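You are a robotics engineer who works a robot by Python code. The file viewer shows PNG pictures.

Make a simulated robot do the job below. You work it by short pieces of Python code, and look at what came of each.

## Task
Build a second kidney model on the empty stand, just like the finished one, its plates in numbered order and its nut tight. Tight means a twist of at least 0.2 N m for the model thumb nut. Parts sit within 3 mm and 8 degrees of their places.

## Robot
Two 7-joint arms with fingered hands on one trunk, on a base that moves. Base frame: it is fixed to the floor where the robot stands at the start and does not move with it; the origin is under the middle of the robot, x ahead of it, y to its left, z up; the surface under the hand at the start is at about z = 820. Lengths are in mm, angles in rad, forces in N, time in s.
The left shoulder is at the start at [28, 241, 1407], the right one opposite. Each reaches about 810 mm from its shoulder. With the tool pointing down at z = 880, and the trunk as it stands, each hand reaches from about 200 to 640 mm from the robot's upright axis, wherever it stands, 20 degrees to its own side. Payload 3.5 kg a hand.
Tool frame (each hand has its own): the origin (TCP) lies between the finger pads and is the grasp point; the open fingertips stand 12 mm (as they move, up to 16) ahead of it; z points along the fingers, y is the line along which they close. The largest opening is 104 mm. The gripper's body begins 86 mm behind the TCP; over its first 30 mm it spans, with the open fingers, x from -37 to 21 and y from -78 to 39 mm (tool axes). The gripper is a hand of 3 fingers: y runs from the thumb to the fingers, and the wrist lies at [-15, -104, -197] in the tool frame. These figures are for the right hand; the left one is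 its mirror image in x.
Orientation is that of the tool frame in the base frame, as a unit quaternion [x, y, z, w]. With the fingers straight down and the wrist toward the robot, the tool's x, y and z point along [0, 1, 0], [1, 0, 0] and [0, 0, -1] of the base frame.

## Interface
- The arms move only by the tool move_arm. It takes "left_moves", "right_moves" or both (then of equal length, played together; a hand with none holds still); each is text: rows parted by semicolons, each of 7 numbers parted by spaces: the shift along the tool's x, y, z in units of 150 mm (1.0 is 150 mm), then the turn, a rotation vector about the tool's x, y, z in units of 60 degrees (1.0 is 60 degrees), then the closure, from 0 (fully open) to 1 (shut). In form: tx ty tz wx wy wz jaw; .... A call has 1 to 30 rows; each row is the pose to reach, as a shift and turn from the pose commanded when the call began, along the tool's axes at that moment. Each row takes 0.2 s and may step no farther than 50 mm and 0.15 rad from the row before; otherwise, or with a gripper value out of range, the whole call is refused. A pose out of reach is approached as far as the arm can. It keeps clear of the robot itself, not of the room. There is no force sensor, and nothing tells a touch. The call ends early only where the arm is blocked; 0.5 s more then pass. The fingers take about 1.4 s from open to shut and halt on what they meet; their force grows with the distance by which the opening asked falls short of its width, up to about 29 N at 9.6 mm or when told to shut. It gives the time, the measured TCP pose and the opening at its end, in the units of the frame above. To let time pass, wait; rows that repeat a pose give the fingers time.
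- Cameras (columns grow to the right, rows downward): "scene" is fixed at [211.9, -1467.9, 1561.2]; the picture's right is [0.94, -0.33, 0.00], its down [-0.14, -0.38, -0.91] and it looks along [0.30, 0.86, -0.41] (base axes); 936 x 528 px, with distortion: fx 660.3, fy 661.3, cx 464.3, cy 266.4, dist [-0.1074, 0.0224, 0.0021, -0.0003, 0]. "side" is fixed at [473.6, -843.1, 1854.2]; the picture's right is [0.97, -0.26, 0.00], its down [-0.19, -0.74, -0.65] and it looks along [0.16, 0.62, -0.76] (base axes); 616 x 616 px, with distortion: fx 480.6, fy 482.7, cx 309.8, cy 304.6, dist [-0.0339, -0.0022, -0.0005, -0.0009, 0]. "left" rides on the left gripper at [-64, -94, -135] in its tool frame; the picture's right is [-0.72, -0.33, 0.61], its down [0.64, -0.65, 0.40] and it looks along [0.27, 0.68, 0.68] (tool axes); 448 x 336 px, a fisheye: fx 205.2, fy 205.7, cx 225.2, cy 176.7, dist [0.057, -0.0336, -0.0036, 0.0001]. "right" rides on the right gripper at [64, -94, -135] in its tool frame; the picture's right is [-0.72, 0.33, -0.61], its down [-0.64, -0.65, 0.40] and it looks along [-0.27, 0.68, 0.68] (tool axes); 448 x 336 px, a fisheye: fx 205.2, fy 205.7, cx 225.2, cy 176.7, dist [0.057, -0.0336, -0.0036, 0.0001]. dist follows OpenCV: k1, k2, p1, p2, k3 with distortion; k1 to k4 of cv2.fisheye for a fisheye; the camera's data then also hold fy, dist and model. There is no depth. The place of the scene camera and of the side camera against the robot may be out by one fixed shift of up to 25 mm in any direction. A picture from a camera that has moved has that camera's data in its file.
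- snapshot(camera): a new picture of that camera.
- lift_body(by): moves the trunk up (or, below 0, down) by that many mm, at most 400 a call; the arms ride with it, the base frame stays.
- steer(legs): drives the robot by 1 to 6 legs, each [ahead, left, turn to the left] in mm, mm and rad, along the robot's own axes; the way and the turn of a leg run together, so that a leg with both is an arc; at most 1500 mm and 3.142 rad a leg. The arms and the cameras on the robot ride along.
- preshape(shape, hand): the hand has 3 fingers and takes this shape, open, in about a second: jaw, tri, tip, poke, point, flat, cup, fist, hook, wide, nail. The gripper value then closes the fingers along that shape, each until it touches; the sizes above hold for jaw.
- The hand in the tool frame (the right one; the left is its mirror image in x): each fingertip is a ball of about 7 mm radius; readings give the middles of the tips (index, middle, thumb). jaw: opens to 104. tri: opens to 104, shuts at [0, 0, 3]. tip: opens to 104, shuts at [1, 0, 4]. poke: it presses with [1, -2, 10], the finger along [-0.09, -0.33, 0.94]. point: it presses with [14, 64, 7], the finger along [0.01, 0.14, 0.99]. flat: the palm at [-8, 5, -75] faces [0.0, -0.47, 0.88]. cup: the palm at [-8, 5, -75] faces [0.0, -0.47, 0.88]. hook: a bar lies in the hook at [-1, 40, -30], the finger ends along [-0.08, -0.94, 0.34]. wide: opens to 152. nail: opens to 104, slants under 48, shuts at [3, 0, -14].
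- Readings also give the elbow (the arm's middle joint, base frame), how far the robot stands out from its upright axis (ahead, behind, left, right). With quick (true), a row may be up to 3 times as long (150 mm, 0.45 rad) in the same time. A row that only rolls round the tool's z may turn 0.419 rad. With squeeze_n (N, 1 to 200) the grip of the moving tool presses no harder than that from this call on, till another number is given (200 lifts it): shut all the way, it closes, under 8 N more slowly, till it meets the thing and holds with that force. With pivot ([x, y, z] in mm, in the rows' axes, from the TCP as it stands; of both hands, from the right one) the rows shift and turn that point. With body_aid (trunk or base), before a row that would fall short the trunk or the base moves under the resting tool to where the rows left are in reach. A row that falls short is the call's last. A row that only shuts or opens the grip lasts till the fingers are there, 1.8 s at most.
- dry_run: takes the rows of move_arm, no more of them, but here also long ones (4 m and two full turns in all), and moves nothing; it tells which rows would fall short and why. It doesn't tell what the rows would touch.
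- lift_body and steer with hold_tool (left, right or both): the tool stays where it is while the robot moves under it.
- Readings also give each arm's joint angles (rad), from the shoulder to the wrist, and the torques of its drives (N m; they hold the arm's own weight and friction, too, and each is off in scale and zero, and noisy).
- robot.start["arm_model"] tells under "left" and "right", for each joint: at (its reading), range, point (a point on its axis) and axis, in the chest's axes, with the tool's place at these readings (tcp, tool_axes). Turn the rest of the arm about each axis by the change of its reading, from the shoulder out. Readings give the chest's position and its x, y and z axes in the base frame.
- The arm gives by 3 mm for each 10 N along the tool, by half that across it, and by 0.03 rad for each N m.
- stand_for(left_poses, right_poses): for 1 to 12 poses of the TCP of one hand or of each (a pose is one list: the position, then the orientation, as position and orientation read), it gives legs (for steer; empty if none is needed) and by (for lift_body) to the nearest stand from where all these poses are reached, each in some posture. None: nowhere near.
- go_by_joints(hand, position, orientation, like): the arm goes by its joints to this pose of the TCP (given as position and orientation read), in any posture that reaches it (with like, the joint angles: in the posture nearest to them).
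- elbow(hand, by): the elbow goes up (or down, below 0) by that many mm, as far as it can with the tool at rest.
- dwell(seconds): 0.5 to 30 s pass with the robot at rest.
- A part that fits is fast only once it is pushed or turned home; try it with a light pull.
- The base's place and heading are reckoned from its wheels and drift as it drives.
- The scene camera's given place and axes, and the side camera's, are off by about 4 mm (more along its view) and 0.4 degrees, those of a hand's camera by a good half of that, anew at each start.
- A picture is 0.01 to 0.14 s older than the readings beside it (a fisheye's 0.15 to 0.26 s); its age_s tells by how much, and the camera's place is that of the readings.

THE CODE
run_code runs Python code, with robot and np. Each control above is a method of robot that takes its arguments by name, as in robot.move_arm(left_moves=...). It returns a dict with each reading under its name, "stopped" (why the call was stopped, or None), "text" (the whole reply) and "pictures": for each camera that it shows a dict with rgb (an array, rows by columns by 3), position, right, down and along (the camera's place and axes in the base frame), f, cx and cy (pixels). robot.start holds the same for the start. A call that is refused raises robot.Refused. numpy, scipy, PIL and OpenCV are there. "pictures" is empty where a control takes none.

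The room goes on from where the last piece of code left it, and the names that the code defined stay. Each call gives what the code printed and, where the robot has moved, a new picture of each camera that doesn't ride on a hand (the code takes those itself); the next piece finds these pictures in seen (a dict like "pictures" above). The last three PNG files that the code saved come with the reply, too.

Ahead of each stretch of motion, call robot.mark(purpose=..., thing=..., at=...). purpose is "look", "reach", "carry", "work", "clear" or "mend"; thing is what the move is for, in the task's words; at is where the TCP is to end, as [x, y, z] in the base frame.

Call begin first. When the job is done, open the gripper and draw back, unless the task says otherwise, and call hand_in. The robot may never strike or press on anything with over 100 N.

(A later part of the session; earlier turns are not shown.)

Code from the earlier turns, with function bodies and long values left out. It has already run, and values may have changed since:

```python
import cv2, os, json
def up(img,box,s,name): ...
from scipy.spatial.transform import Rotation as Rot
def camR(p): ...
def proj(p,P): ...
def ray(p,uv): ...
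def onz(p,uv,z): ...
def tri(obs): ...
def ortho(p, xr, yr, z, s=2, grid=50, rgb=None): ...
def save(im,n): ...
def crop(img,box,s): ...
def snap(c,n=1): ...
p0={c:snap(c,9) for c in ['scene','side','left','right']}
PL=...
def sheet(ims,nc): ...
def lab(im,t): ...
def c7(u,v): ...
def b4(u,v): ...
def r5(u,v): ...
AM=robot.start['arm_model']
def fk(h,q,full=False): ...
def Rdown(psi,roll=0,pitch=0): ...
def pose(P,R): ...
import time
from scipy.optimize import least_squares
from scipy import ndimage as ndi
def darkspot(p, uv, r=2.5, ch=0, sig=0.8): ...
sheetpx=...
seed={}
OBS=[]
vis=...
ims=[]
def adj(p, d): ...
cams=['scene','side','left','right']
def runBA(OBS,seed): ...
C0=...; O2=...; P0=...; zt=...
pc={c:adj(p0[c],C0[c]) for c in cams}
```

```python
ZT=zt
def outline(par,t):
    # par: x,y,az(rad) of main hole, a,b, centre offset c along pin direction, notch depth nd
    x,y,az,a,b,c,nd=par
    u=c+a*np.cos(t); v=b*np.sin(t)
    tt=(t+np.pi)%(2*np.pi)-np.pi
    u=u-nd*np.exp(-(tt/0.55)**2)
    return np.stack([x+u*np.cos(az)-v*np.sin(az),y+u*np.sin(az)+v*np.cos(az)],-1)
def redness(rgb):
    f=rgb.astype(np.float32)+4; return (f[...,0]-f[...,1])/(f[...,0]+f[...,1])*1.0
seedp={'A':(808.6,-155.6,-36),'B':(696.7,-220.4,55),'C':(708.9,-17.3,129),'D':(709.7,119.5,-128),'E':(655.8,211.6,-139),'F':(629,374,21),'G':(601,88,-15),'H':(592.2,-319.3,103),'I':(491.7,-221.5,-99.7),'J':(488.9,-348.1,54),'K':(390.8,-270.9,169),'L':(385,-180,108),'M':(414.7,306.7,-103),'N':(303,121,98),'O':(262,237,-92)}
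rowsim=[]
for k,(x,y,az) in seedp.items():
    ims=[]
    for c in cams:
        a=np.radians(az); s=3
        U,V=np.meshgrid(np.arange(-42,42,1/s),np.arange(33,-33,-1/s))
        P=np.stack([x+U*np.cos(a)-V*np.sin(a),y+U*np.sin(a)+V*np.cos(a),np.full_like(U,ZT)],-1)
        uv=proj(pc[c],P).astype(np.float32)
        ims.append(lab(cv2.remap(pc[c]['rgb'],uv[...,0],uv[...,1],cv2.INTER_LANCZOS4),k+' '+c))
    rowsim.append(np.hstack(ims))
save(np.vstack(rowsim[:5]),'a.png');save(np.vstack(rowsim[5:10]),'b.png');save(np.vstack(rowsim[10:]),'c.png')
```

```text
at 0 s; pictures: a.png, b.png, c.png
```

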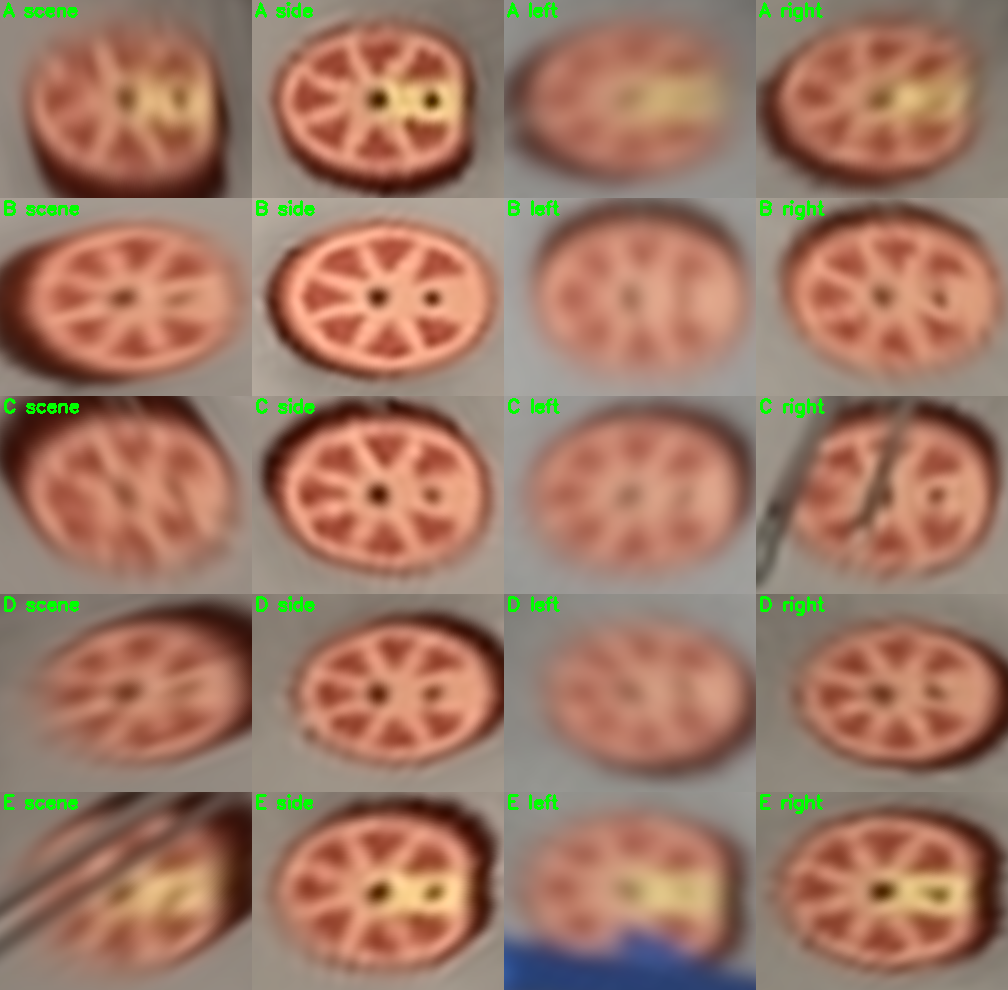

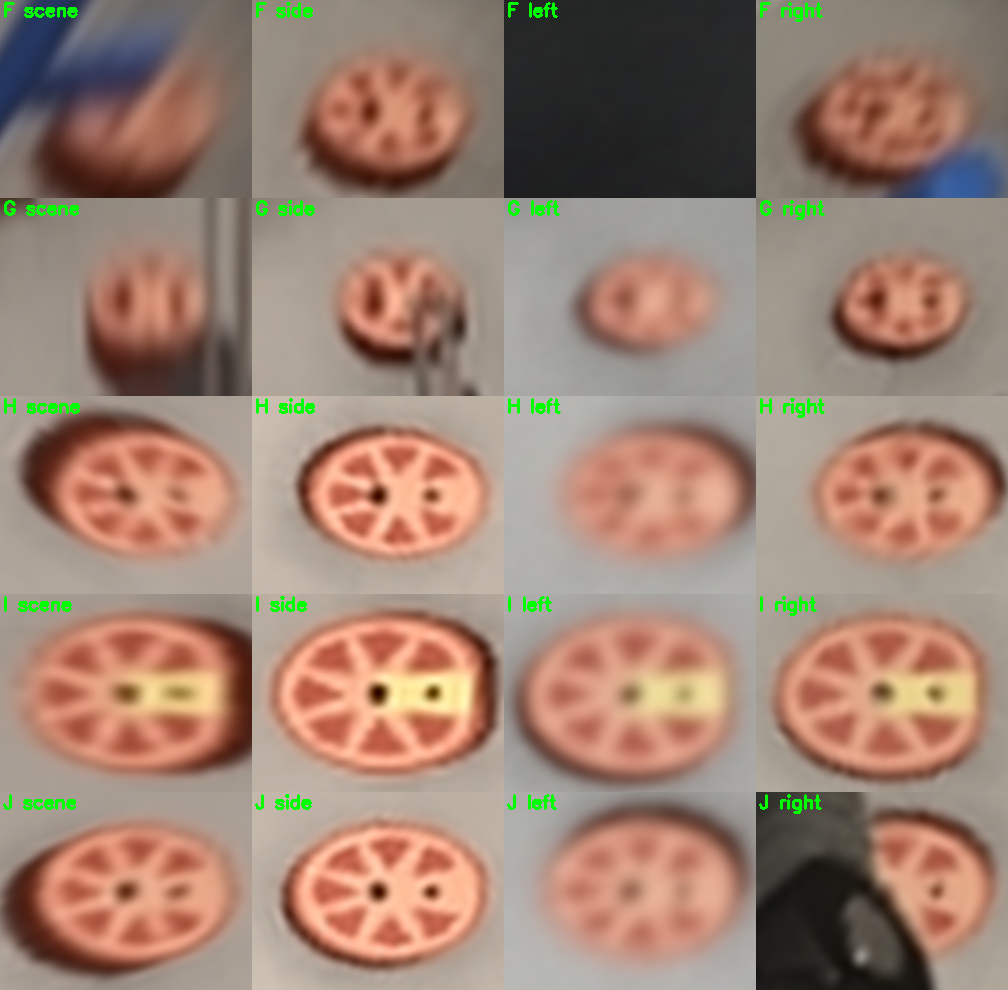

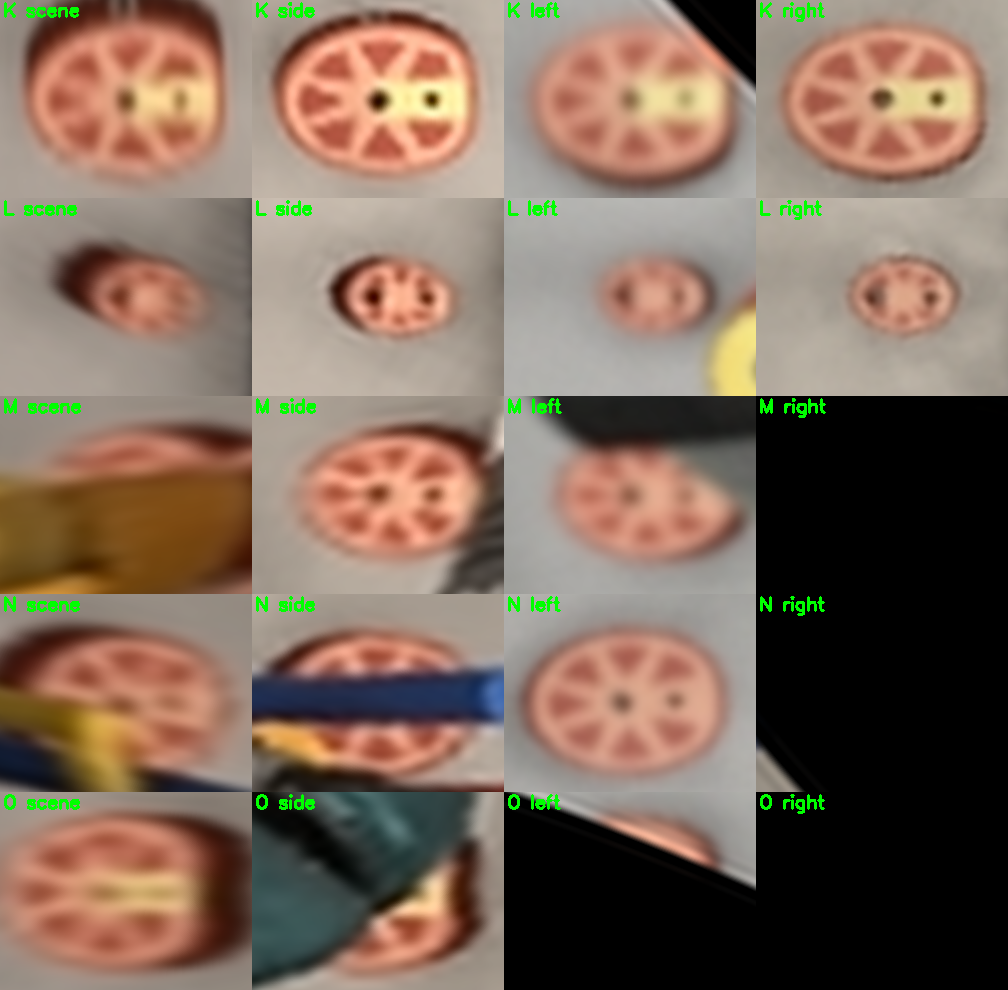

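```python
def bil(img,uv):
    uv=np.asarray(uv,np.float32); sh=uv.shape[:-1]
    o=cv2.remap(img,uv.reshape(-1,1,2)[...,0],uv.reshape(-1,1,2)[...,1],cv2.INTER_CUBIC)
    return o.reshape(sh+img.shape[2:])
def render_plate(p,par,zt_,th,box,ss=4):
    # coverage of the top face and of the rim inside box
    u0,v0,u1,v1=box; t=np.linspace(0,2*np.pi,120,endpoint=False); o=outline(par,t)
    top=proj(p,np.c_[o,np.full(len(o),zt_)]); bot=proj(p,np.c_[o,np.full(len(o),zt_-th)])
    W,H=(u1-u0)*ss,(v1-v0)*ss
    f=lambda q:np.round((((q-[u0,v0])+.5)*ss-.5)*16).astype(np.int32)
    m1=np.zeros((H,W),np.uint8);cv2.fillPoly(m1,[f(top)],255,cv2.LINE_8,4)
    m2=m1.copy()
    for a in np.linspace(0,1,6): cv2.fillPoly(m2,[f(top*(1-a)+bot*a)],255,cv2.LINE_8,4)
    g=lambda m:cv2.resize(m.astype(np.float32)/255,(u1-u0,v1-v0),interpolation=cv2.INTER_AREA)
    return g(m1),g(m2)
def top_edge_pts(p,par,zt_,n=48,rng=5):
    # edge of the top face: steepest fall of R-G outward
    t=np.linspace(0,2*np.pi,n,endpoint=False);o=outline(par,t);o2=outline(par,t+1e-3)
    tg=o2-o;nr=np.stack([tg[:,1],-tg[:,0]],-1);nr/=np.linalg.norm(nr,axis=1)[:,None]
    s=np.arange(-rng,rng+.01,0.1)
    Pq=o[:,None]+nr[:,None]*s[None,:,None]
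    uv=proj(p,np.concatenate([Pq,np.full(Pq.shape[:2]+(1,),zt_)],-1))
    f=p['rgb'].astype(np.float32);v=bil(f,uv)
    cam=np.asarray(p['position'])[:2]-o; facing=(cam*nr).sum(1)/(p['position'][2]-zt_)
    sig=np.where(facing[:,None]>0.25,v[...,0],v[...,0]-v[...,1])
    g=ndi.gaussian_filter1d(sig,5,axis=1,order=1)
    i=g.argmin(1)
    return t,o+nr*s[i][:,None],nr,facing,-g.min(1)
def fit_plate(ps,par,zt_,notch,free=None,rngs=(4,2.5,2)):
    par=np.array(par,float)
    for rng in rngs:
        D=[top_edge_pts(p,par,zt_,rng=rng) for p in ps]
        def res(x):
            q=par.copy();q[:2]=x[:2];q[3:5]=x[2:4];q[6]=x[4] if notch else 0
            return np.concatenate([((outline(q,t)-e)*nr).sum(1) for t,e,nr,fc,g in D]+[[x[4]*1e-3]])
        s=least_squares(res,[*par[:2],*par[3:5],par[6]],loss='cauchy',f_scale=0.5)
        par[:2]=s.x[:2];par[3:5]=s.x[2:4];par[6]=s.x[4] if notch else 0
    return par,np.median(np.abs(s.fun))
init={'A':(36,27,1,5),'B':(36,26,3,0),'C':(36,27,2,0),'D':(34,24,6,0),'E':(36,27,1,6),'F':(27,19,4,0),'G':(22,16,7,0),'H':(30,22,7,0),'I':(36,27,1,3),'J':(33,24,3,0),'K':(35,26,1,3),'L':(18,13,7,0),'M':(31,22,4,0),'N':(34,24,0,0),'O':(35,26,-5,6)}
use={'A':'side','B':'side right','C':'side','D':'side right','E':'side right','F':'side','G':'right side','H':'side right','I':'side right left','J':'side','K':'side right','L':'side right','M':'side','N':'left','O':'scene'}
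seedp['F']=(625,375,21);seedp['N']=(302,122,98)
FIT={}
for k in seedp:
    x,y,az=seedp[k]
    for c in use[k].split():
        par,e=fit_plate([pc[c]],[x,y,np.radians(az),*init[k]],ZT,k in 'AEIKO')
        FIT.setdefault(k,par)
        off=(par[0]-x)*np.cos(par[2])+(par[1]-y)*np.sin(par[2])+par[5]
        print(k,c,'len %.1f wid %.1f notch %.1f centre off %.1f  err %.2f'%(2*par[3],2*par[4],par[6],off,e))
save(crop(p0['scene']['rgb'],(290,230,350,320),12),'a.png')
save(crop(p0['side']['rgb'],(155,275,225,360),12),'b.png')
save(np.hstack([crop(p0['right']['rgb'],(0,170,95,280),7),crop(p0['left']['rgb'],(335,175,430,285),7)]),'c.png')
```

```text
A side len 69.6 wid 50.2 notch 4.1 centre off 0.7  err 0.45
B side len 72.0 wid 51.3 notch 0.0 centre off 4.2  err 0.58
B right len 71.0 wid 50.2 notch 0.0 centre off 4.2  err 0.44
C side len 71.4 wid 50.9 notch 0.0 centre off 1.8  err 0.50
D side len 65.9 wid 45.1 notch 0.0 centre off 5.9  err 0.39
D right len 65.8 wid 47.8 notch 0.0 centre off 4.7  err 0.59
E side len 72.7 wid 50.4 notch 8.7 centre off 2.1  err 0.47
E right len 71.2 wid 51.2 notch 5.8 centre off 0.6  err 0.46
F side len 57.6 wid 37.6 notch 0.0 centre off 5.0  err 0.34
G right len 40.9 wid 29.7 notch 0.0 centre off 7.6  err 0.48
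G side len 41.0 wid 29.9 notch 0.0 centre off 7.9  err 0.35
H side len 59.4 wid 42.0 notch 0.0 centre off 7.6  err 0.47
H right len 61.3 wid 41.2 notch 0.0 centre off 6.7  err 0.57
I side len 73.0 wid 54.0 notch 5.8 centre off 1.6  err 0.50
I right len 76.6 wid 53.0 notch 5.9 centre off 2.9  err 0.32
I left len 73.4 wid 52.7 notch 1.1 centre off 1.5  err 0.39
J side len 66.0 wid 46.9 notch 0.0 centre off 4.8  err 0.37
K side len 73.2 wid 49.6 notch 4.7 centre off 2.5  err 0.38
K right len 72.5 wid 51.7 notch 4.3 centre off 3.0  err 0.43
L side len 35.4 wid 23.0 notch 0.0 centre off 7.3  err 0.30
L right len 36.2 wid 23.8 notch 0.0 centre off 7.2  err 0.42
M side len 56.5 wid 41.1 notch 0.0 centre off 4.7  err 0.52
N left len 67.5 wid 50.2 notch 0.0 centre off -2.3  err 0.31
O scene len 76.0 wid 51.6 notch 7.9 centre off -6.0  err 0.69
at 0 s; pictures: a.png, b.png, c.png
```

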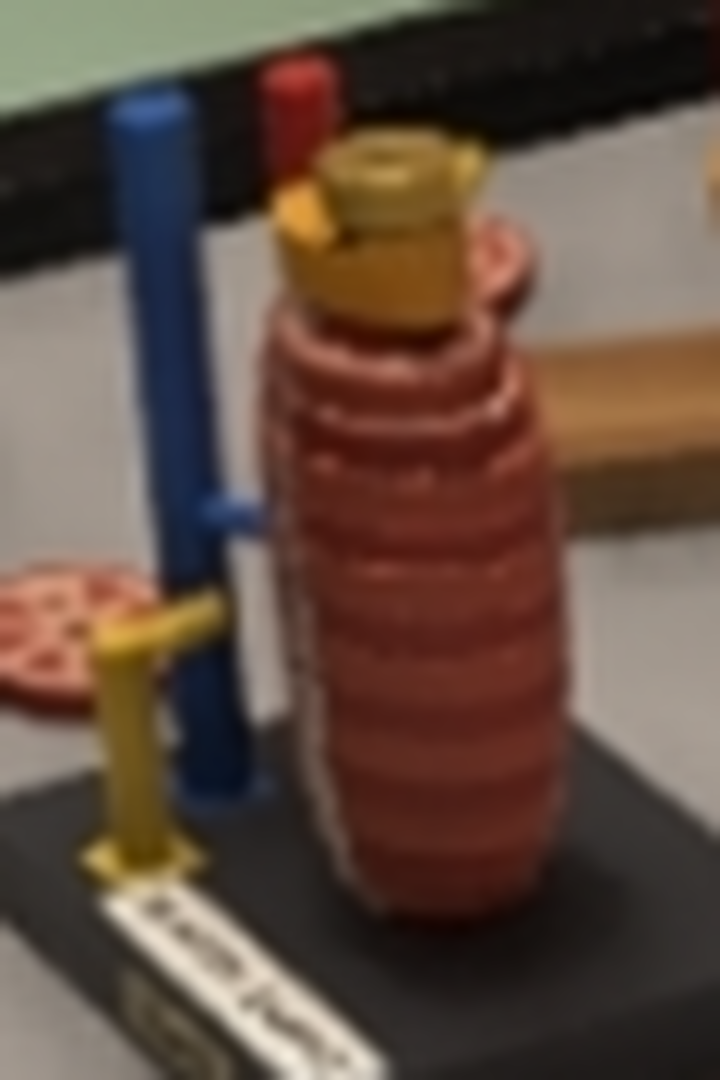

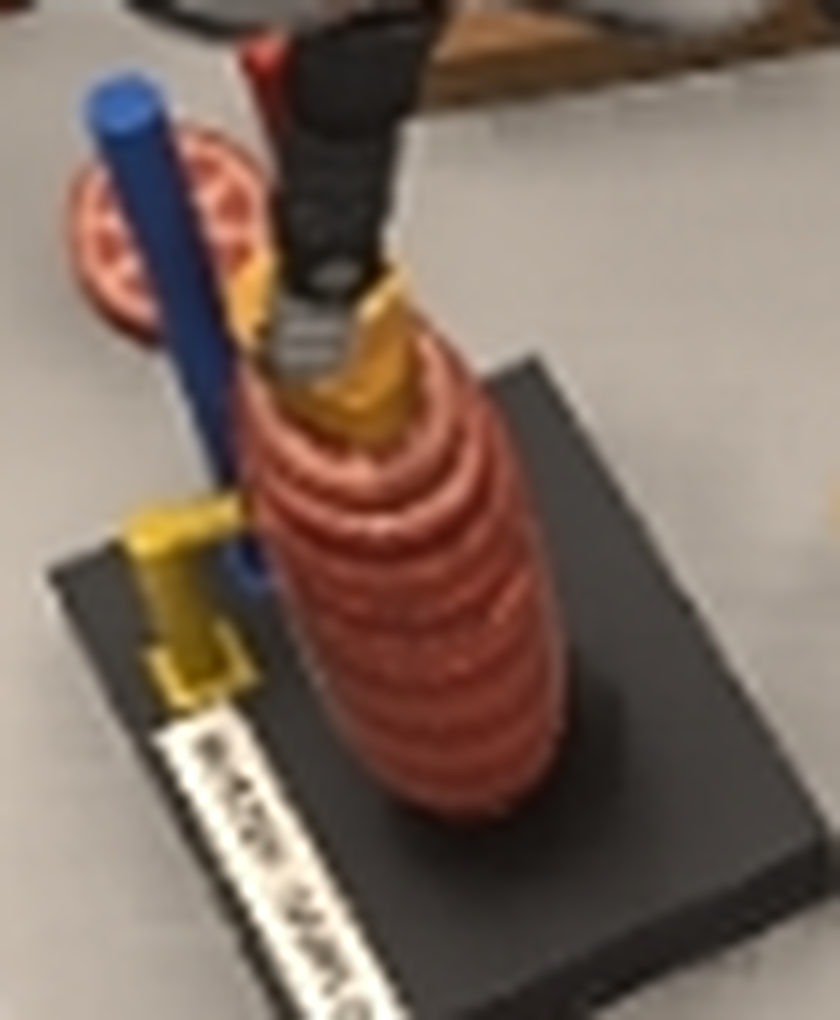

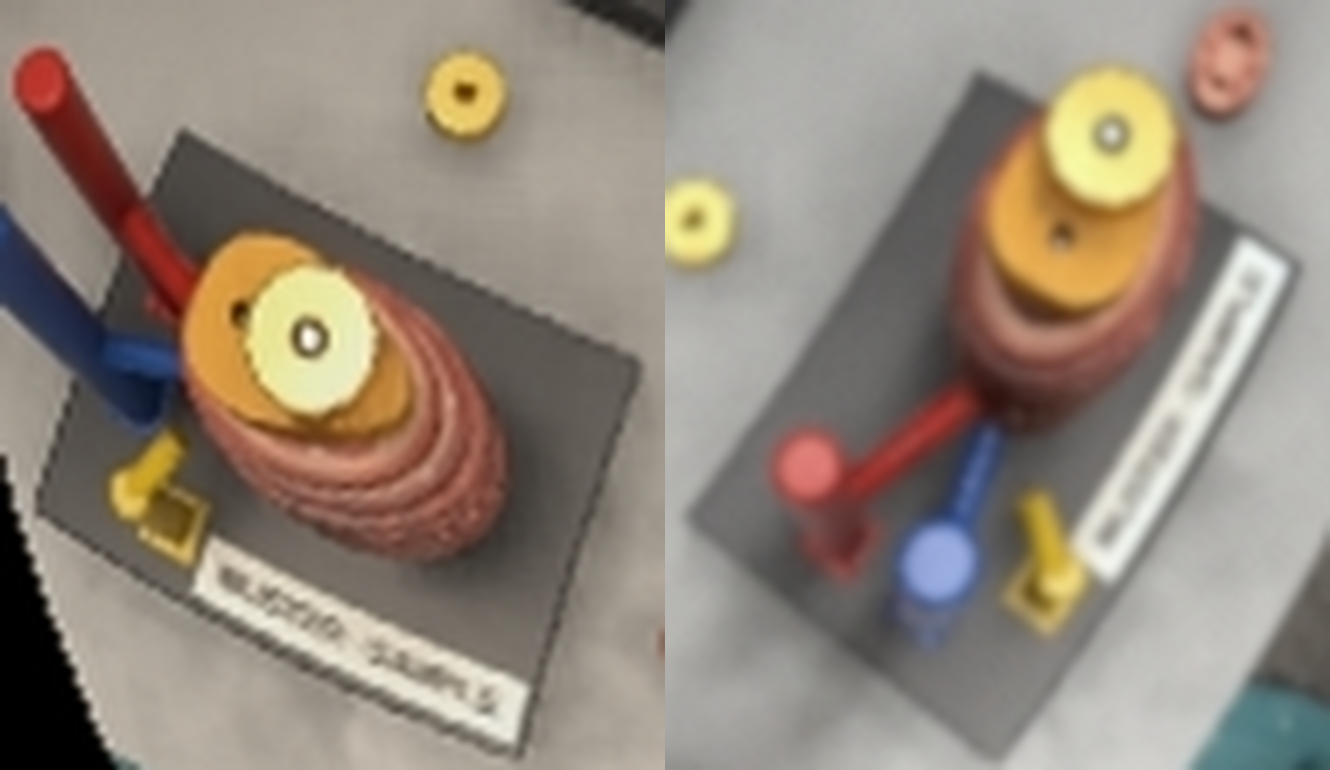

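```python
for h in ['left','right']:
    P,T,pts,ax=fk(h,np.zeros(7),True)
    print(h,np.round(P,1),np.round(T,3).tolist()); print(np.round(pts,1).tolist()); print(np.round(ax,3).tolist())
    print('wrist in tool',np.round(T.T@(pts[5]-P),1),'j7 axis in tool',np.round(T.T@ax[6],3))
# rim shades in the scene picture
for k in FIT:
    par=FIT[k];t=np.linspace(0,2*np.pi,72,endpoint=False);o=outline(par,t);tg=outline(par,t+1e-3)-o
    nr=np.stack([tg[:,1],-tg[:,0]],-1);nr/=np.linalg.norm(nr,axis=1)[:,None]
    out=[]
    for c in ['scene']:
        d=np.asarray(pc[c]['position'])[:2]-o;d/=np.linalg.norm(d,axis=1)[:,None]
        m=((d*nr).sum(1)>0.8)
        v=bil(pc[c]['rgb'].astype(np.float32),proj(pc[c],np.c_[o[m],np.full(m.sum(),ZT-4.5)]))
        v=np.median(v,0);out.append((np.round(v),round(float(v[1]/v[0]),3)))
    print(k,out)
```

```text
left [ -15.2  225.4 -800.3] [[0.0, 0.799, -0.602], [1.0, 0.0, 0.0], [0.0, -0.602, -0.799]]
[[20.0, 173.5, 0.0], [20.0, 240.5, 0.0], [20.0, 240.5, -90.5], [48.8, 240.5, -301.6], [20.1, 240.5, -390.6], [20.1, 240.5, -579.9], [20.2, 240.5, -634.9]]
[[0.0, -1.0, 0.0], [1.0, 0.0, 0.0], [-0.0, -0.0, 1.0], [-0.0, -1.0, -0.0], [-0.0, 0.0, 1.0], [-0.0, -1.0, -0.0], [-0.0, -0.0, 1.0]]
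wrist in tool [  15.1 -104.5 -197.3] j7 axis in tool [-0.    -0.602 -0.799]
right [ -15.2 -225.4 -800.3] [[0.0, 0.799, -0.602], [1.0, -0.0, 0.0], [0.0, -0.602, -0.799]]
[[20.0, -173.5, 0.0], [20.0, -240.5, 0.0], [20.0, -240.5, -90.5], [48.7, -240.5, -301.6], [20.0, -240.5, -390.8], [20.0, -240.5, -580.0], [20.1, -240.5, -635.0]]
[[0.0, -1.0, 0.0], [-1.0, 0.0, -0.0], [0.0, -0.0, -1.0], [0.0, -1.0, -0.0], [0.0, 0.0, -1.0], [0.0, -1.0, -0.0], [0.0, 0.0, -1.0]]
wrist in tool [ -15.1 -104.4 -197.2] j7 axis in tool [-0.     0.602  0.799]
A [(array([67., 23., 14.], dtype=float32), 0.341)]
B [(array([74., 27., 16.], dtype=float32), 0.372)]
C [(array([61., 20., 11.], dtype=float32), 0.325)]
D [(array([52., 16.,  9.], dtype=float32), 0.314)]
E [(array([61., 23., 11.], dtype=float32), 0.372)]
F [(array([67., 38., 30.], dtype=float32), 0.569)]
G [(array([68., 39., 32.], dtype=float32), 0.57)]
H [(array([79., 31., 19.], dtype=float32), 0.39)]
I [(array([80., 29., 17.], dtype=float32), 0.365)]
J [(array([78., 31., 20.], dtype=float32), 0.399)]
K [(array([71., 28., 17.], dtype=float32), 0.397)]
L [(array([53., 18., 11.], dtype=float32), 0.341)]
M [(array([95., 52., 18.], dtype=float32), 0.551)]
N [(array([79., 49., 26.], dtype=float32), 0.616)]
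O [(array([58., 21., 10.], dtype=float32), 0.362)]
at 0 s; pictures: none, as the robot has not moved
```

```python
T0=np.array([[0,0.799,-0.602],[1,0,0],[0,-0.602,-0.799]]);u_,s_,v_=np.linalg.svd(T0);T0=u_@v_
RNG=np.array(AM['left']['range'])
SG={'left':1,'right':-1}
def Ry(a): return Rot.from_euler('y',a).as_matrix()
def Rz(a): return Rot.from_euler('z',a).as_matrix()
EU=np.array([28.75,0,-301.6]);EF=np.array([-28.75,0,-278.4])
_q4=np.linspace(0.2,2.513,400);_d4=np.array([np.linalg.norm(EU+Ry(-a)@EF) for a in _q4])
def chest_of(base,hz,pitch=0.0224):
    x,y,th=base; R=Rz(th)@Ry(pitch)
    return np.array([x,y,hz])+Rz(th)@np.array([6.5,0,0]),R
def ik_all(h,P,T,chest,sw=np.radians(np.arange(-60,121,10))):
    # solutions over the elbow's swivel (0 = elbow straight down, + = outward)
    s=SG[h];c,Rc=chest
    W=Rc.T@(P+T@np.array([15.1*s,-104.45,-197.25])-c);Tc=Rc.T@T
    S=np.array([20,240.5*s,0]);v=W-S;d=np.linalg.norm(v)
    if d>_d4[0] or d<_d4[-1]: return None
    q4=np.interp(-d,-_d4,_q4);w=EU+Ry(-q4)@EF;a0=w/np.linalg.norm(w)
    e0=np.cross([0,1,0],a0);e0*=np.sign(e0@(EU-a0*(EU@a0)));F0=np.array([a0,e0,np.cross(a0,e0)]).T
    a=v/d;dn=np.array([0,0,-1.]);dn=dn-a*(dn@a);dn/=np.linalg.norm(dn);out=np.cross(a,dn)*s
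    e=np.cos(sw)[:,None]*dn+np.sin(sw)[:,None]*out
    F=np.stack([np.tile(a,(len(sw),1)),e,np.cross(a,e)],-1);Rs=F@F0.T
    eu=Rot.from_matrix(Rs).as_euler('YXZ');Rw=np.transpose(Rs@Ry(-q4),(0,2,1))@Tc@T0.T
    ew=Rot.from_matrix(Rw).as_euler('ZYZ')
    q=np.stack([-eu[:,0],s*eu[:,1],s*eu[:,2],np.full(len(sw),q4),s*ew[:,0],-ew[:,1],s*ew[:,2]],-1)
    mar=np.minimum(q-RNG[:,0],RNG[:,1]-q)
    El=c+(S+Rs@EU)@Rc.T
    return dict(q=q,mar=mar.min(1),marj=mar,E=El,S=c+Rc@S,W=c+Rc@W,d=d,sw=sw)
def swivel_of(h,r):
    s=SG[h];c=np.array(r['chest position']);Rc=np.array(r['chest axes']).T
    P,T,pts,ax=fk(h,r[h+'_joint angles'],True);S=pts[1];a=pts[5]-S;a/=np.linalg.norm(a)
    dn=np.array([0,0,-1.]);dn=dn-a*(dn@a);dn/=np.linalg.norm(dn);out=np.cross(a,dn)*s;e=pts[3]-S
    return np.degrees(np.arctan2(e@out,e@dn))
def PT(r,h): return np.array(r[h+'_position'],float),Rot.from_quat(r[h+'_orientation']).as_matrix()
r0=robot.start
for h in SG:
    sw=swivel_of(h,r0);o=ik_all(h,*PT(r0,h),(np.array(r0['chest position']),np.array(r0['chest axes']).T),np.radians([sw]));print(h,sw,o['q'].round(3),o['E'])
def hand_spheres(h,gap=104):
    s=-SG[h];g=gap/2+7
    L=[(6,g,3,8),(-11,g,4,8),(0,-g,2,8),(6,g+3,-15,10),(-11,g+3,-15,10),(0,-g-1,-15,10),(6,.5*g+32,-35,12),(-11,.5*g+32,-35,12),(2,-.6*g-22,-35,13),(5,48,-52,13),(-12,48,-52,13),(4,-.3*g-35,-58,17),(5,-42,-82,22),
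       (5,28,-72,18),(-13,28,-72,18),(2,3,-95,21),(-14,3,-95,21),(0,-22,-108,24),(-18,-22,-108,24),(-15,-48,-124,40),(-15,-62,-141,45),(-15,-80,-166,42),(-15,-104,-197,56),(64,-98,-142,24),(45,-75,-140,15),(45,-110,-170,15)]
    L=np.array(L,float);L[:,0]*=s;return L
def arm_spheres(h,P,T,S,E,W,gap=104):
    hs=hand_spheres(h,gap);A=[np.c_[P+hs[:,:3]@T.T,hs[:,3]]]
    A.append(np.array([[*(W+(E-W)*t),r] for t,r in [(.2,46),(.35,46),(.5,46),(.65,48),(.8,52),(1,66)]]))
    A.append(np.array([[*(E+(S-E)*t),r] for t,r in [(.2,58),(.4,58),(.6,58)]]))
    return np.vstack(A)
def draw_spheres(p,sp,s=2):
    im=cv2.resize(p['rgb'],None,fx=s,fy=s,interpolation=cv2.INTER_CUBIC)
    for x in sp:
        uv=proj(p,x[:3]);rr=np.linalg.norm(proj(p,x[:3]+np.array(p['right'])*x[3])-uv)
        cv2.circle(im,tuple(int(v) for v in (uv+.5)*s),int(rr*s),(255,255,0),1)
    return im
sp=[]
for h in SG:
    P,T=PT(r0,h);o=ik_all(h,P,T,(np.array(r0['chest position']),np.array(r0['chest axes']).T),np.radians([swivel_of(h,r0)]))
    sp.append(arm_spheres(h,P,T,o['S'],o['E'][0],o['W']))
save(draw_spheres(pc['side'],np.vstack(sp),4)[350:1700,:1100],'a.png');save(draw_spheres(pc['scene'],sp[1],4)[150:1100,350:1700],'b.png')
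```

```text
left 12.39669001290671 [[ 0.417 -0.004 -0.559  2.222 -0.148 -2.005  0.48 ]] [[ 166.62795928  224.18983016 1138.32972818]]
right 18.136386229353686 [[ 0.38   0.256 -0.207  2.226  0.189 -1.881  0.334]] [[ 157.16856585 -310.98334778 1142.41554131]]
at 0 s; pictures: a.png, b.png
```

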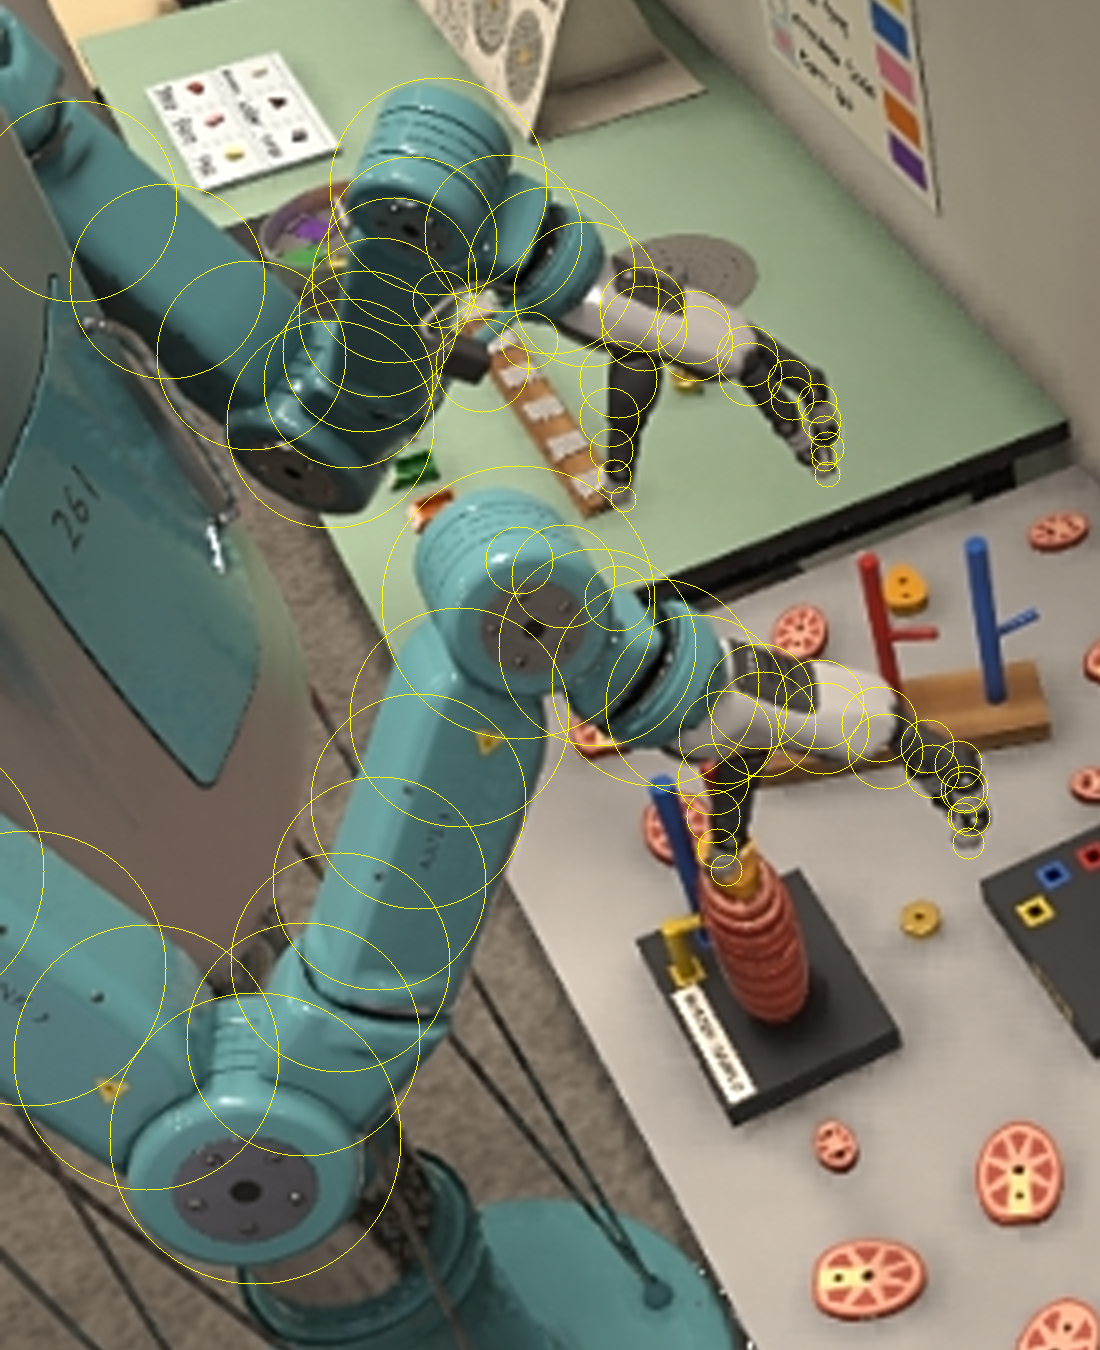

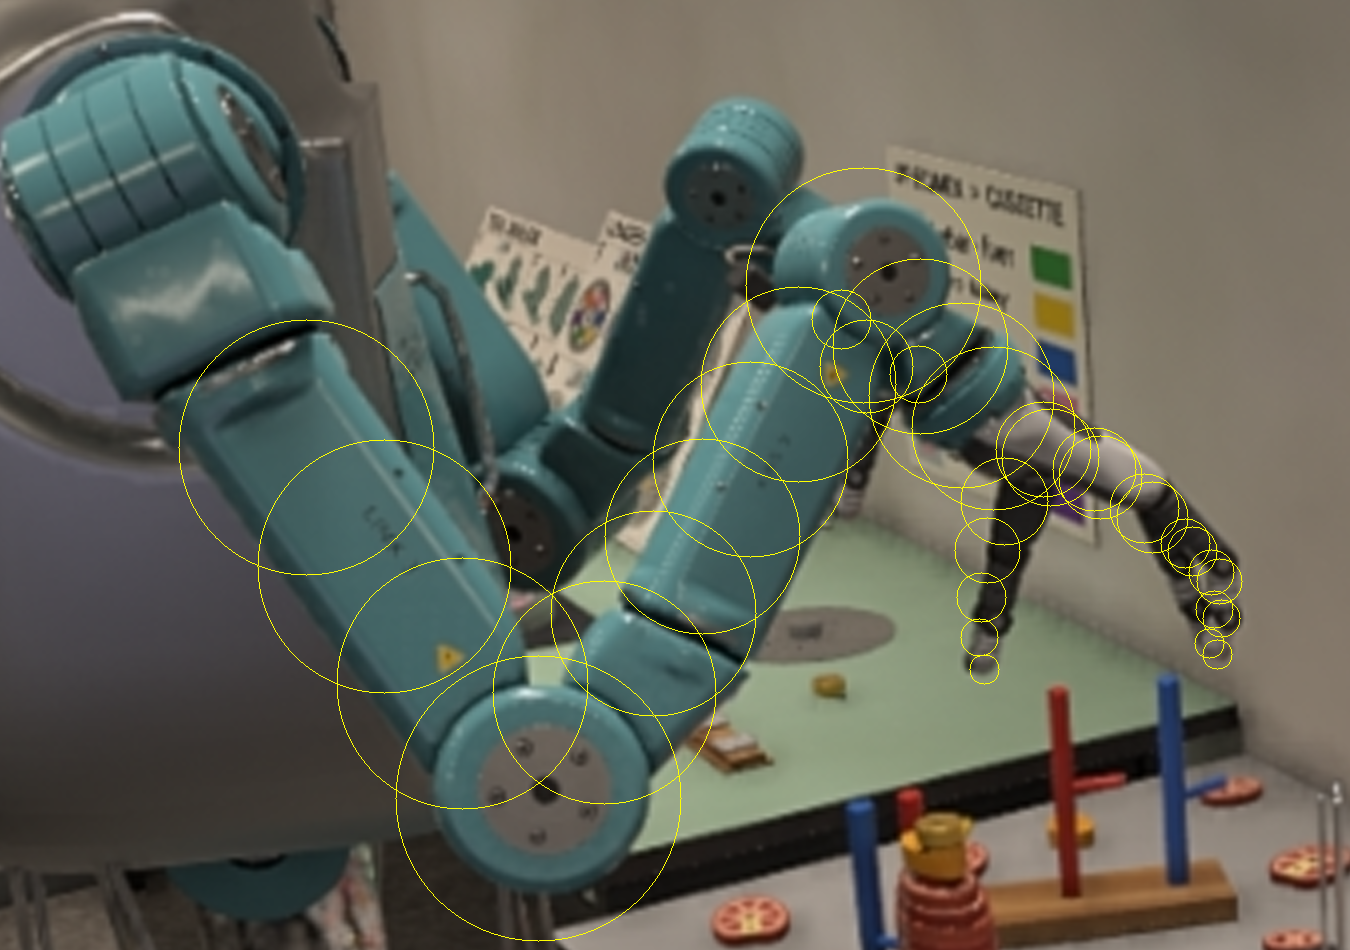

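```python
def runBA(OBS,seed,zprior=(828,1.0)):
    names=sorted(set(o[1] for o in OBS if sum(1 for u in OBS if u[1]==o[1])>1))
    def unpack(x):
        C={c:x[3+6*i:9+6*i].copy() for i,c in enumerate(cams)}
        for c in('scene','side'): C[c][:3]+=x[:3]
        return C,{n:x[28+3*i:31+3*i] for i,n in enumerate(names)}
    def res(x):
        C,P=unpack(x);pp={c:adj(p0[c],C[c]) for c in cams};r=[]
        for c,k,q in OBS:
            if k in P: r+=list((proj(pp[c],P[k])-q)/0.2)
        r+=list(x[:3]/15)+[(x[27]-zprior[0])/zprior[1]]
        for i,c in enumerate(cams):
            s=1 if i<2 else .55
            r+=list(x[3+6*i:6+6*i]/(2.5*s))+list(x[6+6*i:9+6*i]/(0.004*s))
        for n in names:
            if n[0].isupper(): r.append((P[n][2]-x[27])/0.2)
        return np.array(r)
    x0=np.concatenate([[-5,-19,0],np.zeros(24),[826]]+[seed[n]+[-5,-19,0] for n in names])
    s=least_squares(res,x0,x_scale='jac');C,P=unpack(s.x);print('cost',s.cost)
    return C,P,s.x[27]
C0,P0,zt=runBA(O2,seed);print(zt)
for c in cams: print(c,np.round(C0[c][:3],1),np.round(np.degrees(C0[c][3:]),2))
pc={c:adj(p0[c],C0[c]) for c in cams};S,Sd,Rr,Ll=pc['scene'],pc['side'],pc['right'],pc['left']
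for k in P0: print(k,np.round(P0[k],1))
def s12(u,v): return (290+(u+.5)/12-.5,230+(v+.5)/12-.5)
def r7(u,v): return ((u+.5)/7-.5,170+(v+.5)/7-.5)
def l7(u,v): return (335+(u-665+.5)/7-.5,175+(v+.5)/7-.5)
def l2(u,v): return ((u+.5)/2-.5,(v+.5)/2-.5)
for n,o in {
 'rod top':[(S,c7(991,266)),(Rr,r5(748,402)),(Ll,l2(608,213))],
 'pin top':[(S,c7(962,284)),(Rr,r5(689,415)),(Ll,l2(603,233))],
 'rod foot':[(S,c7(1002,690)),(Sd,b4(650,535)),(Rr,r5(637,612))],
 'pin foot':[(S,c7(976,674)),(Sd,b4(637,517)),(Rr,r5(603,594))],
 'blue top':[(S,c7(698,84)),(Sd,b4(496,134)),(Rr,r5(237,96))],
 'red top':[(S,c7(505,104)),(Sd,b4(388,150)),(Rr,r5(90,172))],
 'blue tip':[(S,c7(796,265)),(Sd,b4(555,206)),(Rr,r5(282,191))],
 'red tip':[(S,c7(622,262)),(Sd,b4(457,224)),(Rr,r5(174,268))],
 's nut':[(S,s12(385,157)),(Rr,r7(310,339)),(Ll,l7(1111,133))],
 's pin':[(Rr,r7(243,315)),(Ll,l7(1063,235))],
 's red top':[(S,s12(300,68)),(Rr,r7(40,82)),(Ll,l7(806,465))],
 's blue top':[(S,s12(152,105)),(Ll,l7(938,562))],
 's yel top':[(S,s12(120,630)),(Rr,r7(130,490)),(Ll,l7(1060,580))],
 's yel tip':[(S,s12(222,603)),(Rr,r7(175,440)),(Ll,l7(1034,497))],
 's red tip':[(Ll,l7(980,397)),(Rr,r7(195,295))],
 's BR':[(Rr,r7(640,362)),(Ll,l7(980,72))],'s FR':[(Rr,r7(520,757)),(Ll,l7(1300,260))],'s FL':[(Rr,r7(37,508)),(Ll,l7(997,768))],'s BL':[(Rr,r7(183,130)),(Ll,l7(688,520))],
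 'BR':[(Rr,r5(772,570)),(Sd,b4(768,555))],'BL':[(Rr,r5(501,429)),(Sd,b4(651,403))],'FL':[(Rr,r5(382,630)),(Sd,b4(500,472))],
 }.items(): X,e=tri(o);print(n,X.round(1),[a.tolist() for a in e])
print('yellow in rack',onz(Ll,l2(546,558),890),onz(Ll,l2(563,558),844))
print('adrenal',onz(Sd,b4(424,172),838),onz(Sd,b4(427,186),838))
```

```text
cost 19.521339590380304
828.766697176543
scene [ -9.1 -30.4  12.3] [-0.09  0.11 -0.2 ]
side [ -9.1 -28.4  16.1] [-0.    0.07  0.  ]
left [ 0.2 -0.3  2.7] [-0.15 -0.   -0.16]
right [-0.4  1.2 -1.4] [-0.08 -0.02  0.13]
A [ 812.8 -156.3  828.8]
Ap [ 827.6 -166.8  828.8]
B [ 699.9 -221.8  828.7]
C [712.4 -16.7 828.8]
D [713.3 121.5 828.8]
E [658.9 214.5 828.8]
H [ 594.3 -321.7  828.8]
Hp [ 590.5 -304.2  828.8]
I [ 493.1 -223.   828.8]
Ip [ 490.  -240.7  828.7]
J [ 490.2 -350.7  828.8]
Jp [ 500.7 -336.2  828.7]
K [ 391.2 -272.8  828.8]
Kp [ 373.3 -269.3  828.8]
M [415.5 310.9 828.8]
bs [559.1  -4.7 844.4]
nut [462.9  -9.  833.5]
rs [590.2   5.2 844.1]
ys [541.1 -33.6 844.2]
rod top [ 597.7  -77.2 1003.7] [[-0.0, 0.1], [-0.7, 0.8], [-0.8, -0.9]]
pin top [590.6 -61.8 991.1] [[-0.4, 0.6], [0.3, -1.2], [0.4, -0.1]]
rod foot [597.8 -79.4 844.3] [[0.1, -0.2], [0.0, 0.1], [-0.1, 0.1]]
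pin foot [593.2 -61.3 843.2] [[0.0, -0.2], [0.2, 0.1], [-0.2, 0.2]]
blue top [552.5 182.  989.7] [[-0.3, 0.3], [0.0, -0.1], [0.4, -0.4]]
red top [477.6 183.1 991. ] [[-0.2, -0.1], [0.2, -0.1], [-0.0, 0.3]]
blue tip [590.2 189.5 907.9] [[-0.4, -0.0], [0.3, -0.3], [0.1, 0.4]]
red tip [515.4 169.  925. ] [[-0.7, 0.3], [0.1, -0.0], [0.6, -0.6]]
s nut [ 361.3  -71.3 1006.8] [[-0.3, 0.2], [-0.0, -0.5], [0.0, -0.4]]
s pin [355.6 -54.4 992.3] [[0.0, -0.0], [0.0, 0.0]]
s red top [354.6  11.9 994.9] [[-0.5, 0.3], [0.1, -0.9], [0.2, -0.5]]
s blue top [324.2   2.7 994.9] [[-0.4, 0.1], [-0.4, -0.7]]
s yel top [305.5 -25.8 894.9] [[-0.3, 0.2], [-0.5, -0.2], [-0.0, -0.9]]
s yel tip [325.3 -30.8 900.5] [[-0.4, 0.0], [0.2, -0.2], [-0.1, -0.2]]
s red tip [350.7 -28.1 945.6] [[-1.1, -1.0], [-0.7, 1.3]]
s BR [ 434.6 -106.1  843. ] [[-0.1, 0.2], [-0.2, -0.1]]
s FR [ 321.9 -142.3  844.4] [[-0.0, 0.0], [-0.0, -0.0]]
s FL [272.5  11.5 838.5] [[-0.2, 0.5], [-0.4, -0.4]]
s BL [387.3  46.2 842.3] [[-0.2, 0.4], [-0.3, -0.3]]
BR [ 671.2 -114.3  842.9] [[-0.0, 0.2], [0.1, -0.2]]
BL [624.9  38.7 842.6] [[0.0, -0.0], [-0.0, 0.0]]
FL [507.4   1.4 842. ] [[0.2, -1.1], [-0.5, 0.7]]
yellow in rack [400.00775703 182.97837252 890.        ] [400.37003098 183.76802427 844.        ]
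adrenal [503.65540899 332.06887701 838.        ] [503.54342104 314.81493406 838.        ]
at 0 s; pictures: none, as the robot has not moved
```

```python
TH=np.radians(18.2);nT=np.array([np.cos(TH),np.sin(TH)]);lT=np.array([-np.sin(TH),np.cos(TH)])
ZTAB=821.
def tb(d,l,dth=0): p=d*nT+l*lT; return (p[0],p[1],TH+np.radians(dth))
OB={'sample':((359,-66,850),(359,-66,950),39),'snut':((360,-67,960),(360,-67,985),27),'sred':((354.5,12,844),(354.5,12,989),9),'sblue':((324,3,844),(324,3,989),10),'syel':((306,-26,844),(310,-27,895),9),
 'rod':((597.5,-78.5,844),(597.5,-78.5,1002),4),'pin':((592,-61.5,844),(592,-61.5,991),3),
 'blue':((552,181,844),(552,181,984),9),'blue2':((552,181,908),(588,188,908),5),'red':((477,182,844),(477,182,985),8),'red2':((477,182,925),(514,169,925),5),'yel':((400,183,844),(400,183,890),7),'yel2':((400,183,890),(420,183,895),12)}
BOX={'stand':((589.5,-55.5),(60,80),17.0,844),'sbase':((353.5,-48),(60,80),17.3,844),'rack':((477,183),(115,37),-1,843)}
def clearance(sp,skip=(),names=False,tips=6):
    c=sp[:,:3];r=sp[:,3];D={}
    for n,(a,b,rr) in OB.items():
        if n in skip: continue
        a=np.array(a,float);b=np.array(b,float);t=np.clip((c-a)@(b-a)/((b-a)@(b-a)),0,1)
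        D[n]=(np.linalg.norm(c-a-t[:,None]*(b-a),axis=1)-r-rr).min()
    for n,(o,hs,an,zt_) in BOX.items():
        if n in skip: continue
        a=np.radians(an);q=(c[:,:2]-o)@np.array([[np.cos(a),-np.sin(a)],[np.sin(a),np.cos(a)]])
        e=np.c_[np.maximum(np.abs(q)-hs,0),np.maximum(c[:,2]-zt_,0)];D[n]=(np.linalg.norm(e,axis=1)-r).min()
    D['wall']=(782-c[:,:2]@nT-r).min()
    e=np.c_[np.maximum(211-c[:,:2]@nT,0),np.maximum(c[:,2]-ZTAB,0)];D['table']=(np.linalg.norm(e,axis=1)-r)[12:].min()
    e=np.c_[np.maximum(245-c[:,:2]@lT,0),np.maximum(150-c[:,:2]@nT,0),np.maximum(c[:,2]-880,0)];D['table2']=(np.linalg.norm(e,axis=1)-r).min()
    k=min(D,key=D.get)
    return (D[k],k) if names else D[k]
def feas(h,P,T,chest,gap=70,skip=(),cl=10,sws=np.radians([10,30,50,70]),dmax=570,mar=0.08):
    o=ik_all(h,np.array(P,float),T,chest,sws)
    if o is None or o['d']>dmax: return False
    for i in np.where(o['mar']>mar)[0]:
        if clearance(arm_spheres(h,np.array(P,float),T,o['S'],o['E'][i],o['W'],gap),skip)>cl: return True
    return False
def ivs(ok,ps):
    out=[];st=None
    for o,p in zip(list(ok)+[False],list(ps)+[0]):
        if o and st is None: st=p
        if o: last=p
        if not o and st is not None: out.append('%d..%d'%(st,last));st=None
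    return ' '.join(out) or '-'
IT={'L':(385,-182,108,26),'F':(630,378,21,39),'M':(415.5,311,-103,44),'J':(490,-350.7,54,48),'N':(303,124,98,50),'K':(391,-272.8,169,51),'A':(812.8,-156.3,-35.5,53),'E':(659,214.5,-139,53),'O':(262,238,-92,53),'I':(493,-223,-100,54),'C':(712.4,-16.7,129,54),'B':(700,-221.8,55,52),'D':(713.3,121.5,-128,48),'H':(594.3,-321.7,102,43),'G':(604,90,-15,33),'ad':(503.6,332,-90,35)}
ROD=np.array([597.5,-78.5]);AZS=107.2
PS=np.arange(-160,201,10)
def table(base,hz,items=IT,hands=('left','right')):
    ch=chest_of(base,hz);res={}
    for h in hands:
        ok=[feas(h,[*ROD,1015],Rdown(p),ch,skip=('rod','pin')) and feas(h,[*ROD,945],Rdown(p),ch,skip=('rod','pin')) for p in PS]
        res[h,'stand']=np.array(ok);print(h,'stand',ivs(ok,PS))
    for k in items:
        x,y,az,w=IT[k];line=k+' az %d: '%az
        for h in hands:
            ok=np.array([feas(h,[x,y,836],Rdown(p),ch,gap=w+25,cl=8) and feas(h,[x,y,950],Rdown(p),ch,gap=w+25) for p in PS])
            both=[o and any(res[h,'stand'][np.abs((PS-(p+AZS-az)+180)%360-180)<=5]) for o,p in zip(ok,PS)]
            line+=' | %s pick %s both %s'%(h[0],ivs(ok,PS),ivs(both,PS))
        print(line)
t0=time.time()
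for b,hz in [(tb(55,-160),1250),(tb(55,-160),1150)]:
    print(np.round(b,2),hz);table(b,hz)
print(time.time()-t0)
```

```text
[ 102.22 -134.82    0.32] 1250
left stand -80..40
right stand -10..160
L az 108:  | l pick -150..-150 -10..0 both -10..0 | r pick -160..-160 110..200 both 110..160
F az 21:  | l pick - both - | r pick - both -
M az -103:  | l pick -120..60 both - | r pick - both -
J az 54:  | l pick - both - | r pick 50..160 both 50..110
N az 98:  | l pick -160..-60 200..200 both -90..-60 | r pick 50..60 both 50..60
K az 169:  | l pick -60..-30 both - | r pick 110..190 both 110..190
A az -35:  | l pick - both - | r pick - both -
E az -139:  | l pick - both - | r pick - both -
O az -92:  | l pick -130..-30 both - | r pick - both -
I az -100:  | l pick -90..-60 both - | r pick 50..180 both 140..180
C az 129:  | l pick - both - | r pick - both -
B az 55:  | l pick - both - | r pick -50..90 both -50..90
D az -128:  | l pick - both - | r pick - both -
H az 102:  | l pick - both - | r pick -30..150 both -20..150
G az -15:  | l pick -10..70 both - | r pick 0..60 both 0..40
ad az -90:  | l pick -60..30 60..70 both - | r pick - both -
[ 102.22 -134.82    0.32] 1150
left stand -90..30
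right stand 10..150
L az 108:  | l pick -10..-10 both -10..-10 | r pick 120..190 both 120..150
F az 21:  | l pick 60..60 both - | r pick - both -
M az -103:  | l pick -100..50 both - | r pick - both -
J az 54:  | l pick - both - | r pick 60..150 both 60..100
N az 98:  | l pick -150..-70 both -100..-70 | r pick 60..60 both 60..60
K az 169:  | l pick - both - | r pick 130..180 both 130..180
A az -35:  | l pick - both - | r pick - both -
E az -139:  | l pick 60..70 both 60..70 | r pick - both -
O az -92:  | l pick -120..-40 both - | r pick - both -
I az -100:  | l pick -90..-90 both - | r pick 70..170 both 160..170
C az 129:  | l pick - both - | r pick 80..80 both 80..80
B az 55:  | l pick - both - | r pick -30..110 both -30..100
D az -128:  | l pick - both - | r pick - both -
H az 102:  | l pick - both - | r pick -20..140 both 0..140
G az -15:  | l pick -10..50 both - | r pick 0..60 both 0..30
ad az -90:  | l pick -70..30 60..70 both 70..70 | r pick - both -
5.229157209396362
at 0 s; pictures: none, as the robot has not moved
```

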